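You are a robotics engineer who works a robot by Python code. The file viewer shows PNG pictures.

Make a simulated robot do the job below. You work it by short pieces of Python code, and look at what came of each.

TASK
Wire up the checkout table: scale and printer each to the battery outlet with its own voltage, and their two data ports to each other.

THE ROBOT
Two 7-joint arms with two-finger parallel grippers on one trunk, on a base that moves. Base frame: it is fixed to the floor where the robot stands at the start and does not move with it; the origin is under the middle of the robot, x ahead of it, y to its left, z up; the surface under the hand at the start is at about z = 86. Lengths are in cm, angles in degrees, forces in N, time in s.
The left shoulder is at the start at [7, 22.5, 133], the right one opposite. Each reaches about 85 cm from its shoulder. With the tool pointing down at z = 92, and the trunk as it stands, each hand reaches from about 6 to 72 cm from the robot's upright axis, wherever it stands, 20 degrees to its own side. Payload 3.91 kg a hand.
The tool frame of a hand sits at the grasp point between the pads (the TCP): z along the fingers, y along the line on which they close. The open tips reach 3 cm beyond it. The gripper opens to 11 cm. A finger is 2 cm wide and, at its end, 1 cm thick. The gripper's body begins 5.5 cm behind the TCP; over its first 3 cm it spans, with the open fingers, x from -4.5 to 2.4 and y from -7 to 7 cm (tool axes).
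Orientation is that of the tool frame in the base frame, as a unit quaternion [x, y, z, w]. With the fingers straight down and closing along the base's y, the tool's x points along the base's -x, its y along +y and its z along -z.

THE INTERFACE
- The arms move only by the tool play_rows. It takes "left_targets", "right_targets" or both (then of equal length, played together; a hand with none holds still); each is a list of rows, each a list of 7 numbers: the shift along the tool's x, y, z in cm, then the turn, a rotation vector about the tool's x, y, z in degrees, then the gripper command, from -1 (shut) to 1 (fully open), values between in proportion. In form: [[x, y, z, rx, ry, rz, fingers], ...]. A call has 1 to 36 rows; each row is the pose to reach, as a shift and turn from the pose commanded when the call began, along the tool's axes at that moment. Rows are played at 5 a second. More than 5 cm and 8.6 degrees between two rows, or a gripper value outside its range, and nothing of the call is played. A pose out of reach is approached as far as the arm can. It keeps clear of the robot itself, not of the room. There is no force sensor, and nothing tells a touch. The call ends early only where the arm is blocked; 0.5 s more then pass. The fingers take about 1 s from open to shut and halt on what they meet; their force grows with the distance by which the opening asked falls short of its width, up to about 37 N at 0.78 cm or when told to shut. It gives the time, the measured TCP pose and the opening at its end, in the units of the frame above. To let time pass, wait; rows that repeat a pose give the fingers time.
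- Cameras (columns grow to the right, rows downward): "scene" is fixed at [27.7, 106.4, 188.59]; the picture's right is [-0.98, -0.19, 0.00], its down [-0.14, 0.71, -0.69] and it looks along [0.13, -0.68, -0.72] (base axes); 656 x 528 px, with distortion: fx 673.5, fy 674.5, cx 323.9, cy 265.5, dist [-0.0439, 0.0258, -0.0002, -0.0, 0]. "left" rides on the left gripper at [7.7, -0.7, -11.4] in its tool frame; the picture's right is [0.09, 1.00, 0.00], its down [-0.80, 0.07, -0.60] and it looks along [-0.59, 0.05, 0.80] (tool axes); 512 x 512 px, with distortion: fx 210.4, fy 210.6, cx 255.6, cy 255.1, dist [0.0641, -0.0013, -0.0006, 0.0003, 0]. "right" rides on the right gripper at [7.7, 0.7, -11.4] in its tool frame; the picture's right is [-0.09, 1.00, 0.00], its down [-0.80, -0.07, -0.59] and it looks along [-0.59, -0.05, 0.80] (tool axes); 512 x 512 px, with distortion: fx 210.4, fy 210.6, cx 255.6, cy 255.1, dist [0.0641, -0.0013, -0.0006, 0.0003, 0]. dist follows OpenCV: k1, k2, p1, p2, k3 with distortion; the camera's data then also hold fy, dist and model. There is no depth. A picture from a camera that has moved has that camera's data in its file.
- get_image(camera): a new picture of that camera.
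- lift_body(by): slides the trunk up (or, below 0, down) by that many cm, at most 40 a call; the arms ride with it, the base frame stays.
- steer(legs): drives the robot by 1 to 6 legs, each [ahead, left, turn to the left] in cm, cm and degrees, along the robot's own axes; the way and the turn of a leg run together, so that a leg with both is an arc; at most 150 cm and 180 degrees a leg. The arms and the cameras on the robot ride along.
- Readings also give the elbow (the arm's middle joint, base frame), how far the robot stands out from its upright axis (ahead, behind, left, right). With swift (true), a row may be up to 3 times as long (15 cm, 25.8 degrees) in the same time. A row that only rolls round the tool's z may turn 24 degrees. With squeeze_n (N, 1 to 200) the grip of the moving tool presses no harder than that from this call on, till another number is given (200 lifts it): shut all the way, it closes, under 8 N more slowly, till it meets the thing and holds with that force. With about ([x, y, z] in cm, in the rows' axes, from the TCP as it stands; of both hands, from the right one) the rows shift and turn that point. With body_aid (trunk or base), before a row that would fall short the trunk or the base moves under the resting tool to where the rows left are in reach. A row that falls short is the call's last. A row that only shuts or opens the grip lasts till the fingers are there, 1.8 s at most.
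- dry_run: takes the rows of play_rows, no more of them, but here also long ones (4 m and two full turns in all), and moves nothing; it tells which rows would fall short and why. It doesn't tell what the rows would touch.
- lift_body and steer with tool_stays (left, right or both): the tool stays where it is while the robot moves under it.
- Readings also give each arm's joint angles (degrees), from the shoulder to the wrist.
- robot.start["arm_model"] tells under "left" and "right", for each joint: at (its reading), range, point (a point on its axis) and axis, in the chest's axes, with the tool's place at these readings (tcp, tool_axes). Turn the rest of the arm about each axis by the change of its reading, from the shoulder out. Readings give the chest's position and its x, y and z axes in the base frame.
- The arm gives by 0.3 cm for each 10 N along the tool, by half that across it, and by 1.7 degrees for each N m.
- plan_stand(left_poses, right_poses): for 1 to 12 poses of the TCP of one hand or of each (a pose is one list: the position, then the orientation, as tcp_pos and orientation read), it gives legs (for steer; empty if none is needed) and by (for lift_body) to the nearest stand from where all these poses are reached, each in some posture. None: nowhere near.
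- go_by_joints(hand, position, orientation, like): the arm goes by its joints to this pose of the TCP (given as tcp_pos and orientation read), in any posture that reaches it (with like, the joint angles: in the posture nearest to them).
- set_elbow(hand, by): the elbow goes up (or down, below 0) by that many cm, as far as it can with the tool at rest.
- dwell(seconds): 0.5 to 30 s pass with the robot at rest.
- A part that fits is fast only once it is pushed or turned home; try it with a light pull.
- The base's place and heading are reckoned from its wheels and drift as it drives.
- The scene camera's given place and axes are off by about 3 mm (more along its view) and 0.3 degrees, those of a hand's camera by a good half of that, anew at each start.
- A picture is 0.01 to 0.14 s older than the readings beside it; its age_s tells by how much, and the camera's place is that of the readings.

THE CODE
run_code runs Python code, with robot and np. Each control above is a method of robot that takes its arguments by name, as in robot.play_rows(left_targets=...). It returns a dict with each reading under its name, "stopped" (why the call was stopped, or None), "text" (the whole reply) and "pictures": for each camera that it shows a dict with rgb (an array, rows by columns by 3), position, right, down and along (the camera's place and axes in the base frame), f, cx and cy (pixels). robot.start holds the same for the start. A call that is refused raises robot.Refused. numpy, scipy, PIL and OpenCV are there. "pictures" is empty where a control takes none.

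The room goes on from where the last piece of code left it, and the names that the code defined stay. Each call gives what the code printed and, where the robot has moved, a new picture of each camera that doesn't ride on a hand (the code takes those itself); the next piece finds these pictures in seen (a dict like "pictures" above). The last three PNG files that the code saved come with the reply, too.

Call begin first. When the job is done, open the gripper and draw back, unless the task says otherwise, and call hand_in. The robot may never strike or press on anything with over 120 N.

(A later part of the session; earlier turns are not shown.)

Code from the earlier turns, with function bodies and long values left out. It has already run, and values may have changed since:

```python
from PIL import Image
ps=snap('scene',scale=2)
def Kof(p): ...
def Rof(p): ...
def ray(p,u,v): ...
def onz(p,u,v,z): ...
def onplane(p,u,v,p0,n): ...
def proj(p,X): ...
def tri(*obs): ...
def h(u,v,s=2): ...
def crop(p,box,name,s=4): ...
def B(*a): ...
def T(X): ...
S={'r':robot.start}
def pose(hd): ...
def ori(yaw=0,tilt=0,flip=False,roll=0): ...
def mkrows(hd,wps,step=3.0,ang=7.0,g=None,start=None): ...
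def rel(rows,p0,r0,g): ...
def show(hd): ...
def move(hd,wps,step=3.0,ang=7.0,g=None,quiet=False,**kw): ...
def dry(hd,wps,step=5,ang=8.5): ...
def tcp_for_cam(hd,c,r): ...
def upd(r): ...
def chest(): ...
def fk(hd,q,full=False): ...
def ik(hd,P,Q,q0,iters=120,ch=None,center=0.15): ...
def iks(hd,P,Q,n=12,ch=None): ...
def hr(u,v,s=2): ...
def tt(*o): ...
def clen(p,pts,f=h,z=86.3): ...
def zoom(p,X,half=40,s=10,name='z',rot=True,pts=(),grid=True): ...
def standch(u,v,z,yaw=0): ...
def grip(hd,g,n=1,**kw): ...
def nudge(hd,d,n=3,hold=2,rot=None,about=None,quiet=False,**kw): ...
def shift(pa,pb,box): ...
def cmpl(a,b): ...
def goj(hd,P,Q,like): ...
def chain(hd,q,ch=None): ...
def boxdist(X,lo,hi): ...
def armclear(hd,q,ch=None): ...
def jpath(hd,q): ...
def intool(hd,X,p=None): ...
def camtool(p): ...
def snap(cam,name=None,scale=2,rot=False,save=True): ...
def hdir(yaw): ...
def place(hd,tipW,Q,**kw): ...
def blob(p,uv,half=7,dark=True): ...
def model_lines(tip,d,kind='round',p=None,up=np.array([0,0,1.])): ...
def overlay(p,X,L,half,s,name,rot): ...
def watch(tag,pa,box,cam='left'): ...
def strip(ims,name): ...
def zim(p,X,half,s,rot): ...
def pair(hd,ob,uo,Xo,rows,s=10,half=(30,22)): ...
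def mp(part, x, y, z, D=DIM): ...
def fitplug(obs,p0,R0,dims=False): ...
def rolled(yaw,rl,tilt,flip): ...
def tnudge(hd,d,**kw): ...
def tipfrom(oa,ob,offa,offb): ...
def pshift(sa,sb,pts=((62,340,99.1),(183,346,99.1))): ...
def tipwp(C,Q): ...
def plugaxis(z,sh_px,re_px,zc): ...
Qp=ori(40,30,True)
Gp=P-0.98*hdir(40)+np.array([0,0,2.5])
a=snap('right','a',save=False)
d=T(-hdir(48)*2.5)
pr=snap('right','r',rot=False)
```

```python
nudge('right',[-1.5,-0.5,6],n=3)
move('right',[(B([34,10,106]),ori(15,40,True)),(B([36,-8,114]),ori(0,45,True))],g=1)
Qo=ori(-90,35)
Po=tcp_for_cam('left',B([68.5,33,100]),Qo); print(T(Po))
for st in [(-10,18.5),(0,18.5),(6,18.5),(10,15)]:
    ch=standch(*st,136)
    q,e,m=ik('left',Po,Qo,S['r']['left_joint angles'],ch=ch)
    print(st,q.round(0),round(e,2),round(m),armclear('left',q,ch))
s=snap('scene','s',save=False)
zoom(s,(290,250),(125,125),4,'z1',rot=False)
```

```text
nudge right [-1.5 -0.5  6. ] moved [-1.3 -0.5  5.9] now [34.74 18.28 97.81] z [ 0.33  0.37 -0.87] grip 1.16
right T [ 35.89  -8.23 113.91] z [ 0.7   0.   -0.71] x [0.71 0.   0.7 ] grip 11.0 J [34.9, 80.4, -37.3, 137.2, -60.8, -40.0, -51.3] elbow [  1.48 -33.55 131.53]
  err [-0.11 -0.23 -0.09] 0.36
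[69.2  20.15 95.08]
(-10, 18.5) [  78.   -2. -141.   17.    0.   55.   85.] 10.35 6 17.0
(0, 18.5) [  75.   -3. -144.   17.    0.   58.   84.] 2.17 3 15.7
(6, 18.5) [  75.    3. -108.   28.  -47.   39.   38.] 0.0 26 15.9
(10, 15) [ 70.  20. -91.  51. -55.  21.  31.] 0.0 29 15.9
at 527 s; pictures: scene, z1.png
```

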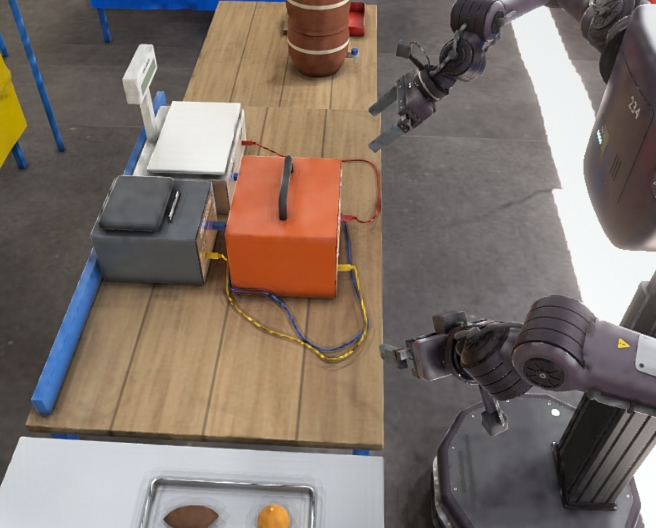

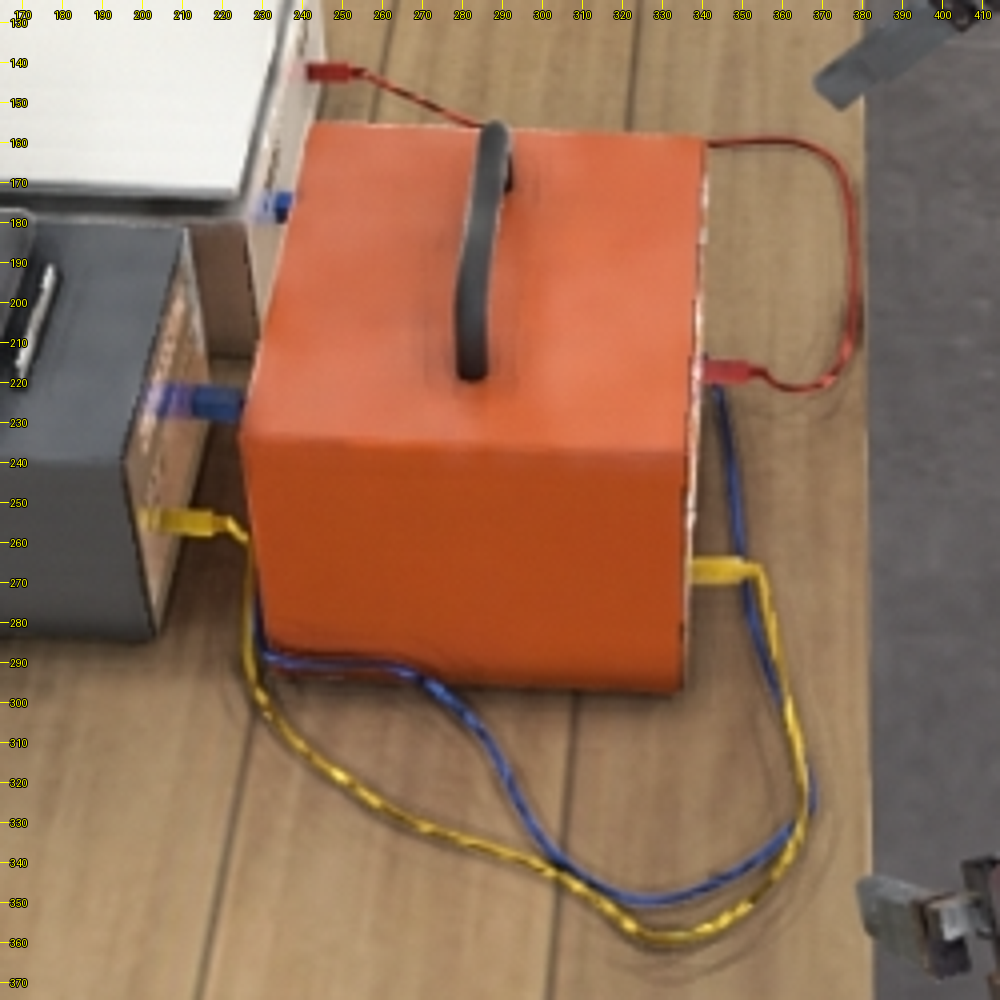

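```python
move('right',[(B([37,-16,117]),ori(0,45,True))])
r=upd(robot.steer(legs=[[21,-6,0]])); print(r['stopped'],T(chest()[0]))
Po=B([68.5,22,99])
wp=[(B([64,30,108]),ori(-85,38)),(Po,Qo)]
dry('left',wp)
move('left',wp)
pl=snap('left','l',rot=True)
zoom(pl,B([69,1,90.5]),(50,40),10,'z1')
```

```text
right T [ 37.06 -16.11 117.16] z [ 0.71  0.   -0.71] x [ 0.71 -0.    0.71] grip 11.0 J [33.7, 100.4, -37.1, 133.3, -44.5, -22.2, -58.7] elbow [ -4.29 -33.88 140.15]
  err [ 0.06 -0.11  0.16] 0.17
None [ 11.25  12.09 135.96]
every row is in reach
left T [68.5  21.84 99.12] z [-0.   -0.57 -0.82] x [ 0.    0.82 -0.57] grip 11.02 J [77.9, 33.7, -97.7, 69.3, -51.5, 23.9, 39.1] elbow [ 43.43  49.62 130.58]
  err [-0.   -0.16  0.12] 0.2
at 534 s; pictures: scene, l.png, z1.png
```

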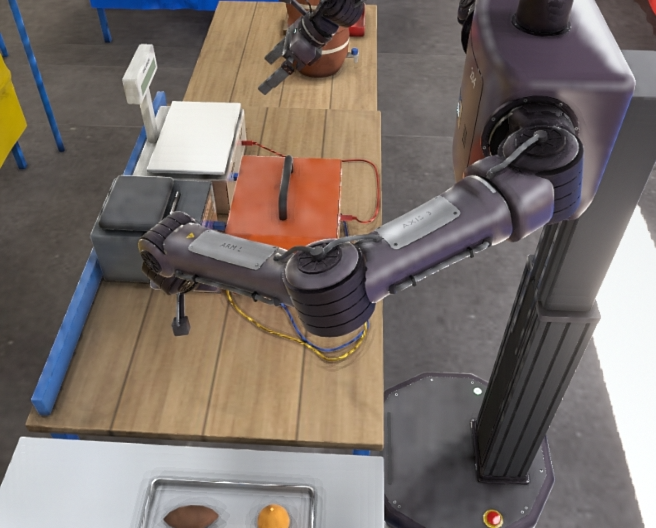

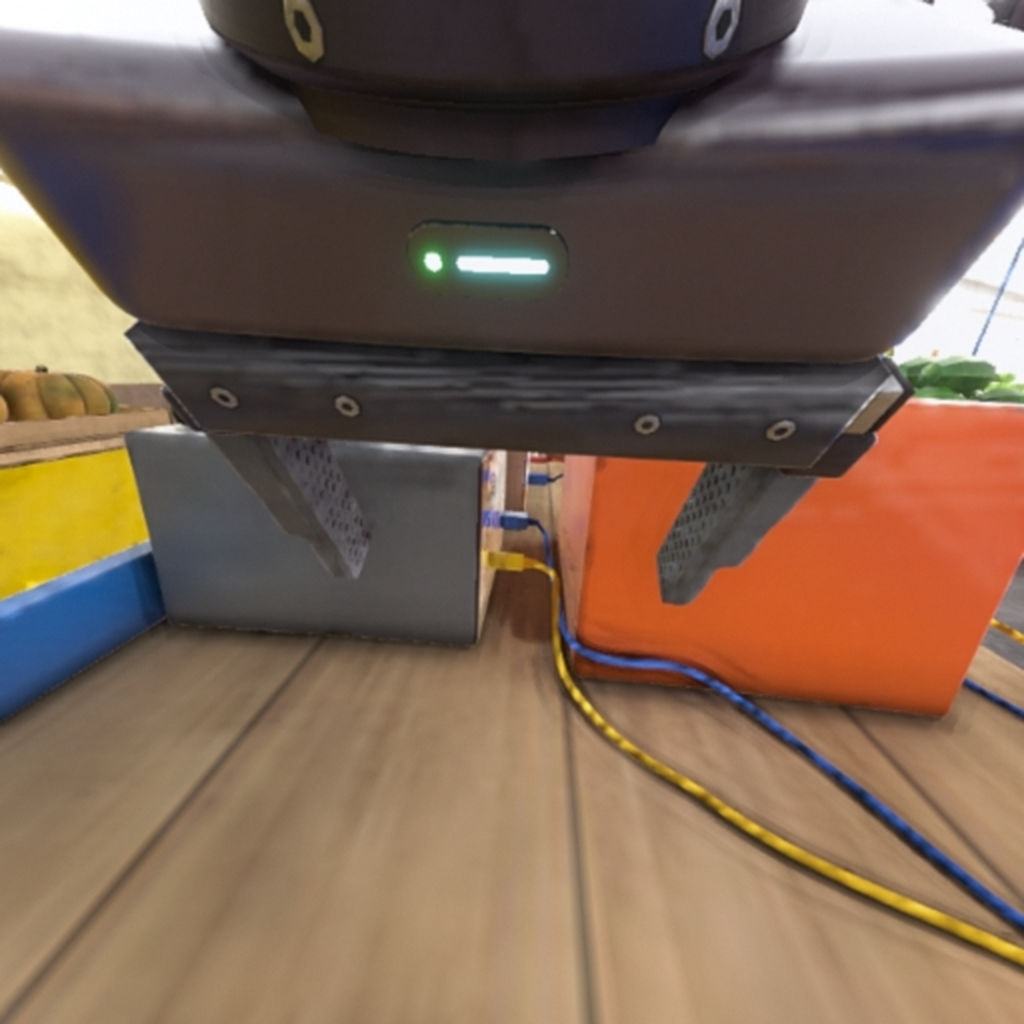

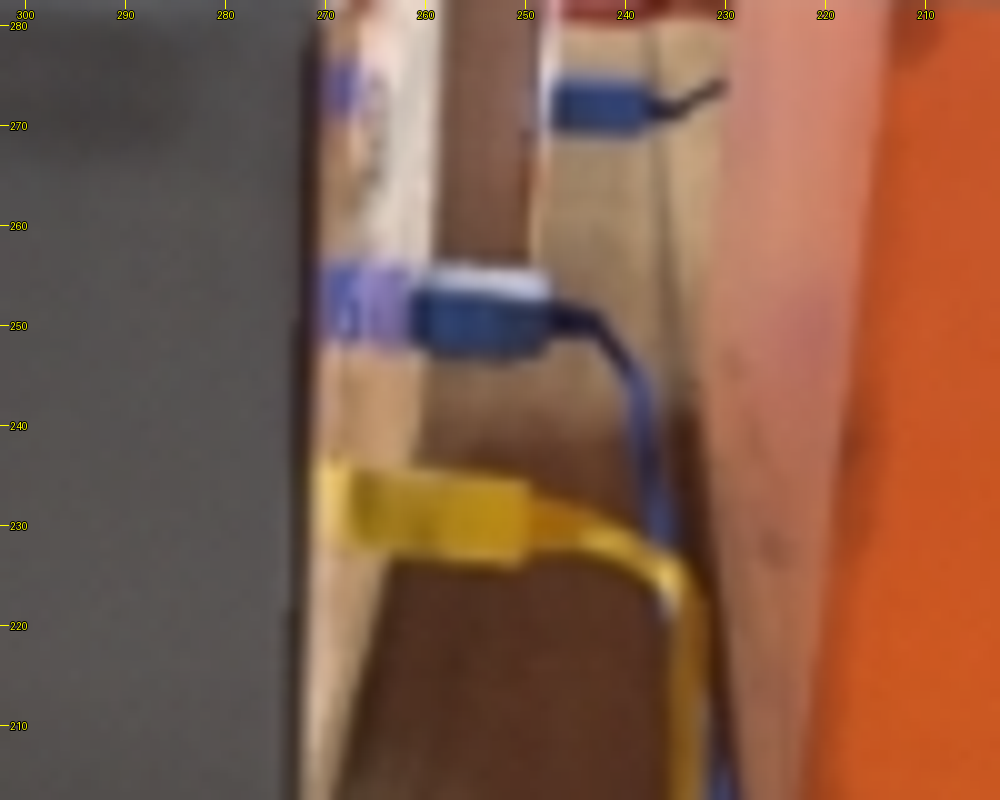

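```python
move('left',[(B([64,30,108]),ori(-85,38)),(B([52,42,116]),ori(-68,45))])
show('right')
wp=[(B([56,-27,112]),ori(0,45,True)),(B([56,-27,100]),ori(0,50,True))]
dry('right',wp)
move('right',wp)
pr=snap('right','r',rot=False)
```

```text
left T [ 51.75  42.2  116.14] z [ 0.26 -0.66 -0.71] x [-0.26  0.66 -0.71] grip 11.02 J [88.5, 98.9, -89.4, 120.2, -54.7, 30.7, 52.8] elbow [ 14.95  64.35 136.45]
  err [-0.25  0.2   0.14] 0.13
right T [ 58.3  -22.04 116.99] z [ 0.71 -0.   -0.71] x [0.71 0.   0.71] grip 11.0 J [33.7, 99.9, -37.3, 133.1, -44.5, -22.6, -59.0] elbow [ 16.83 -40.2  140.09]
every row is in reach
right T [ 56.05 -27.05 100.12] z [ 0.76  0.   -0.65] x [ 0.65 -0.01  0.76] grip 11.0 J [18.2, 94.6, -66.0, 118.9, 8.5, -24.6, -91.4] elbow [ 18.46 -40.43 137.05]
  err [ 0.05 -0.05  0.12] 0.5
at 539 s; pictures: scene, r.png
```

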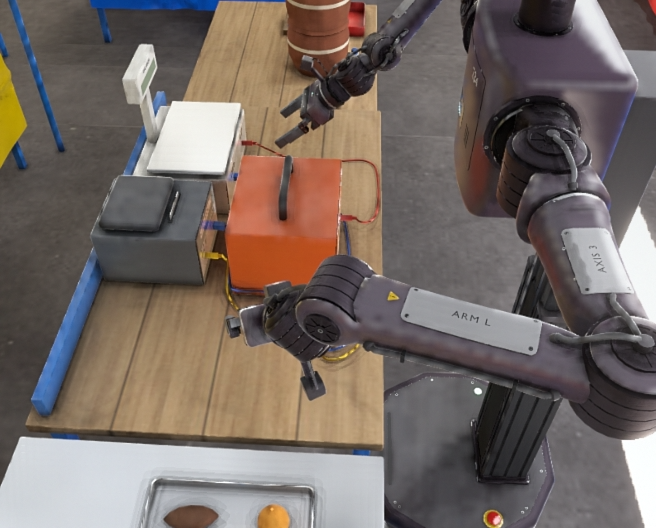

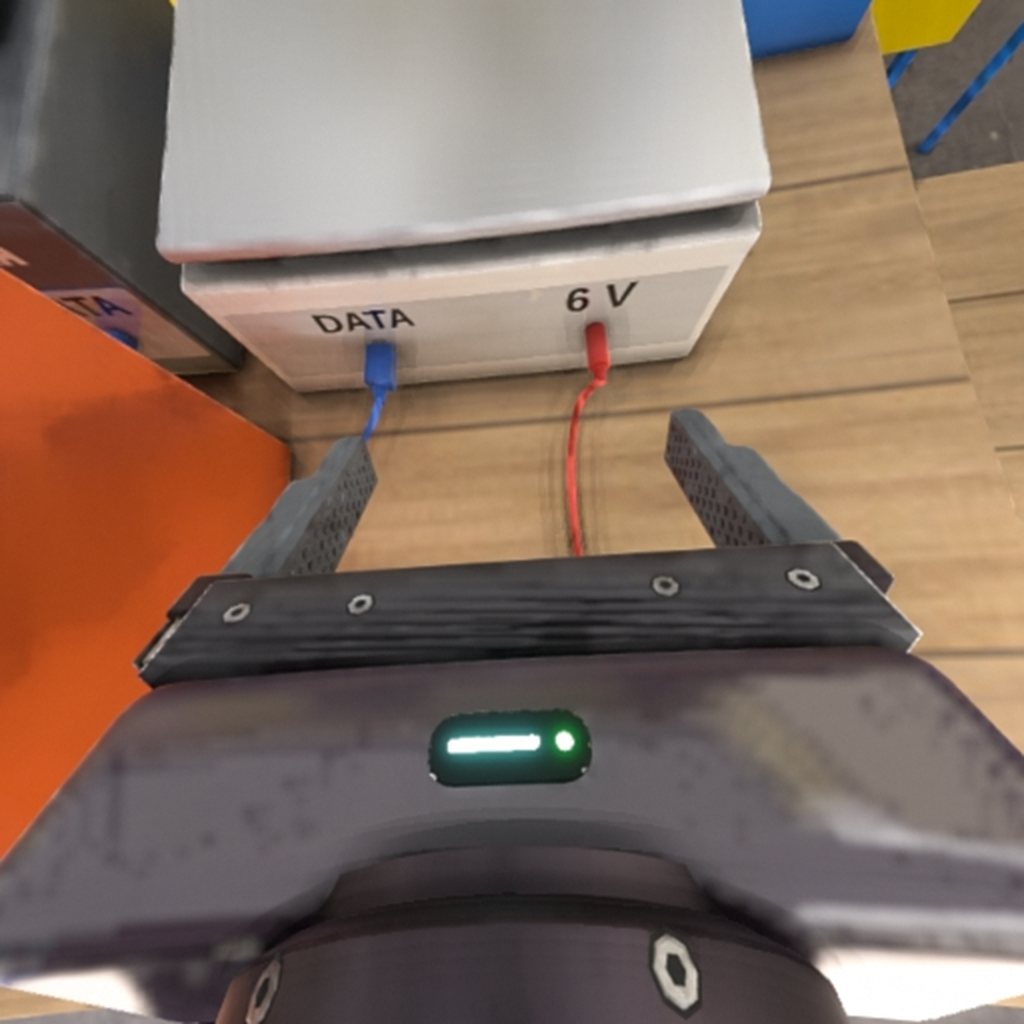

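```python
move('right',[(B([56,-27,116]),ori(0,45,True))])
r=upd(robot.steer(legs=[[-32,0,0]])); print(r['stopped'],T(chest()[0]))
upd(robot.dwell(seconds=3))
show('right');show('left')
s=snap('scene','s',save=False)
Image.fromarray(np.hstack([zim(ps,(215,264),(200,260),2,False),zim(s,(215,264),(200,260),2,False)])).save('cmp.png')
zoom(s,(290,250),(125,125),4,'z1',rot=False)
```

```text
right T [ 55.97 -26.96 116.04] z [ 0.71  0.   -0.71] x [0.71 0.   0.71] grip 11.0 J [31.8, 114.9, -46.8, 133.3, -26.8, -14.5, -64.2] elbow [ 13.2  -38.04 146.06]
  err [-0.03  0.04  0.04] 0.18
None [-20.44  12.28 135.85]
right T [ 24.52 -26.64 116.13] z [ 0.71 -0.   -0.71] x [0.71 0.   0.71] grip 11.0 J [31.9, 115.2, -47.0, 133.4, -26.5, -14.4, -64.2] elbow [-18.39 -38.02 146.02]
left T [ 20.25  42.28 116.11] z [ 0.27 -0.66 -0.71] x [-0.26  0.66 -0.71] grip 11.02 J [88.8, 99.0, -88.9, 120.3, -55.2, 30.9, 53.1] elbow [-16.36  64.53 135.93]
at 547 s; pictures: scene, cmp.png, z1.png
```

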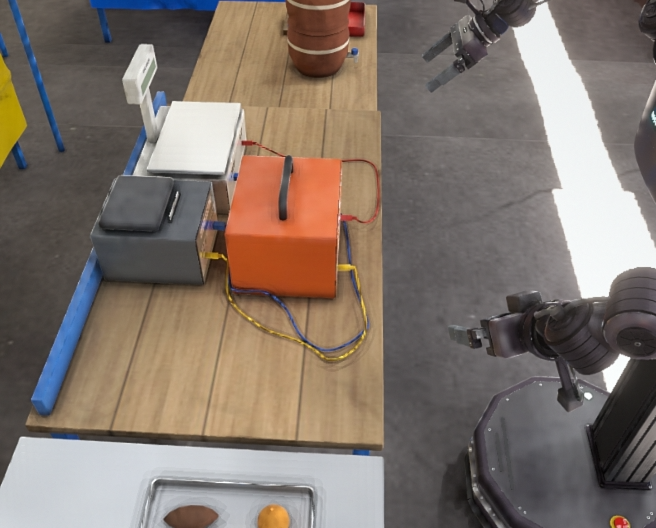

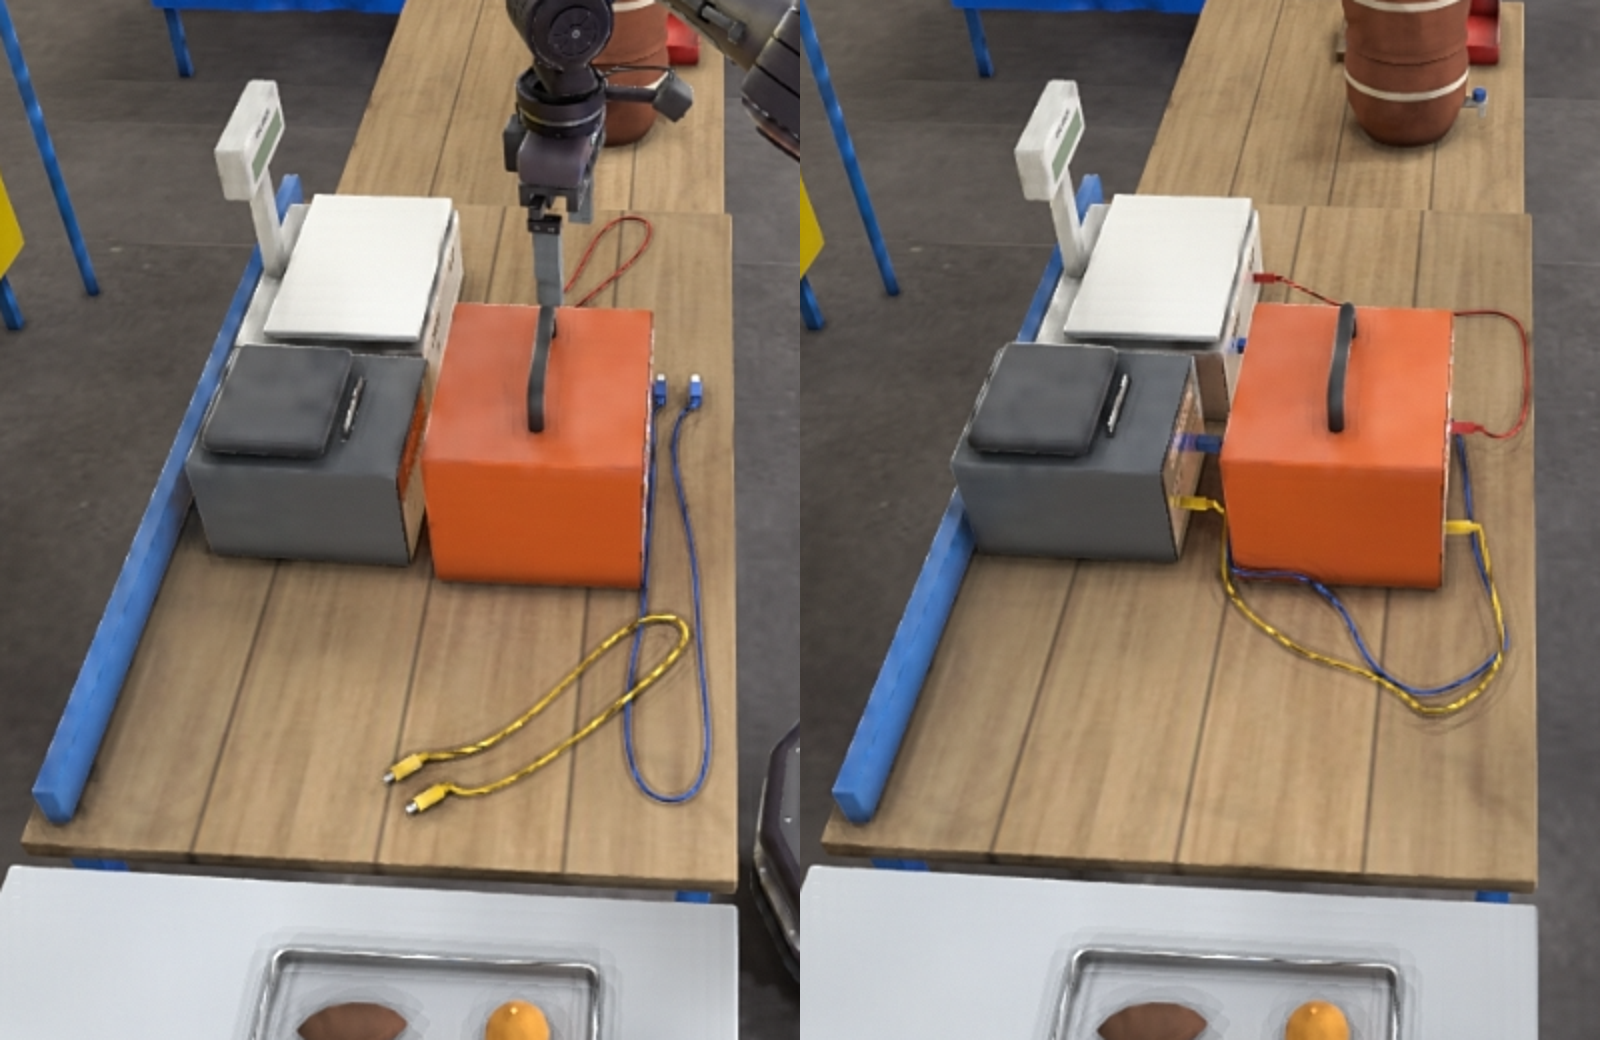

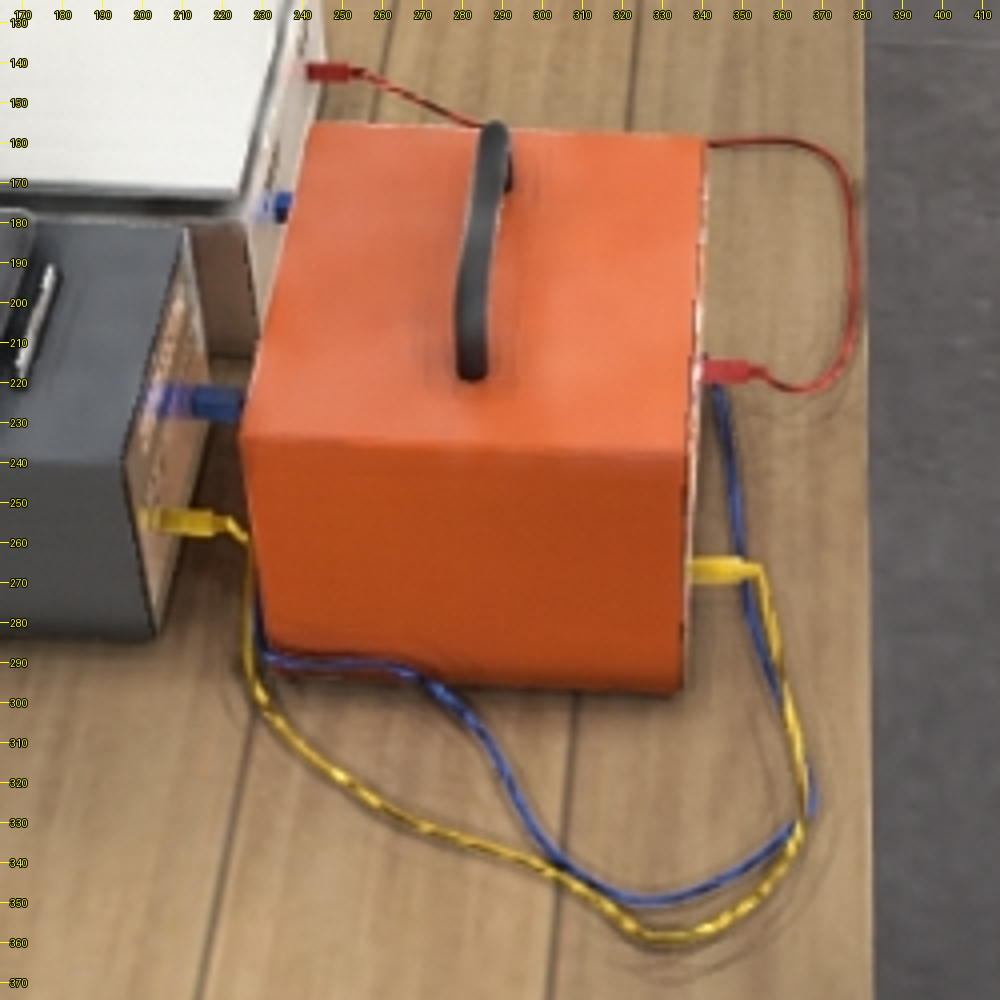

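Request:
hand_in()

```text
Handed in.
```

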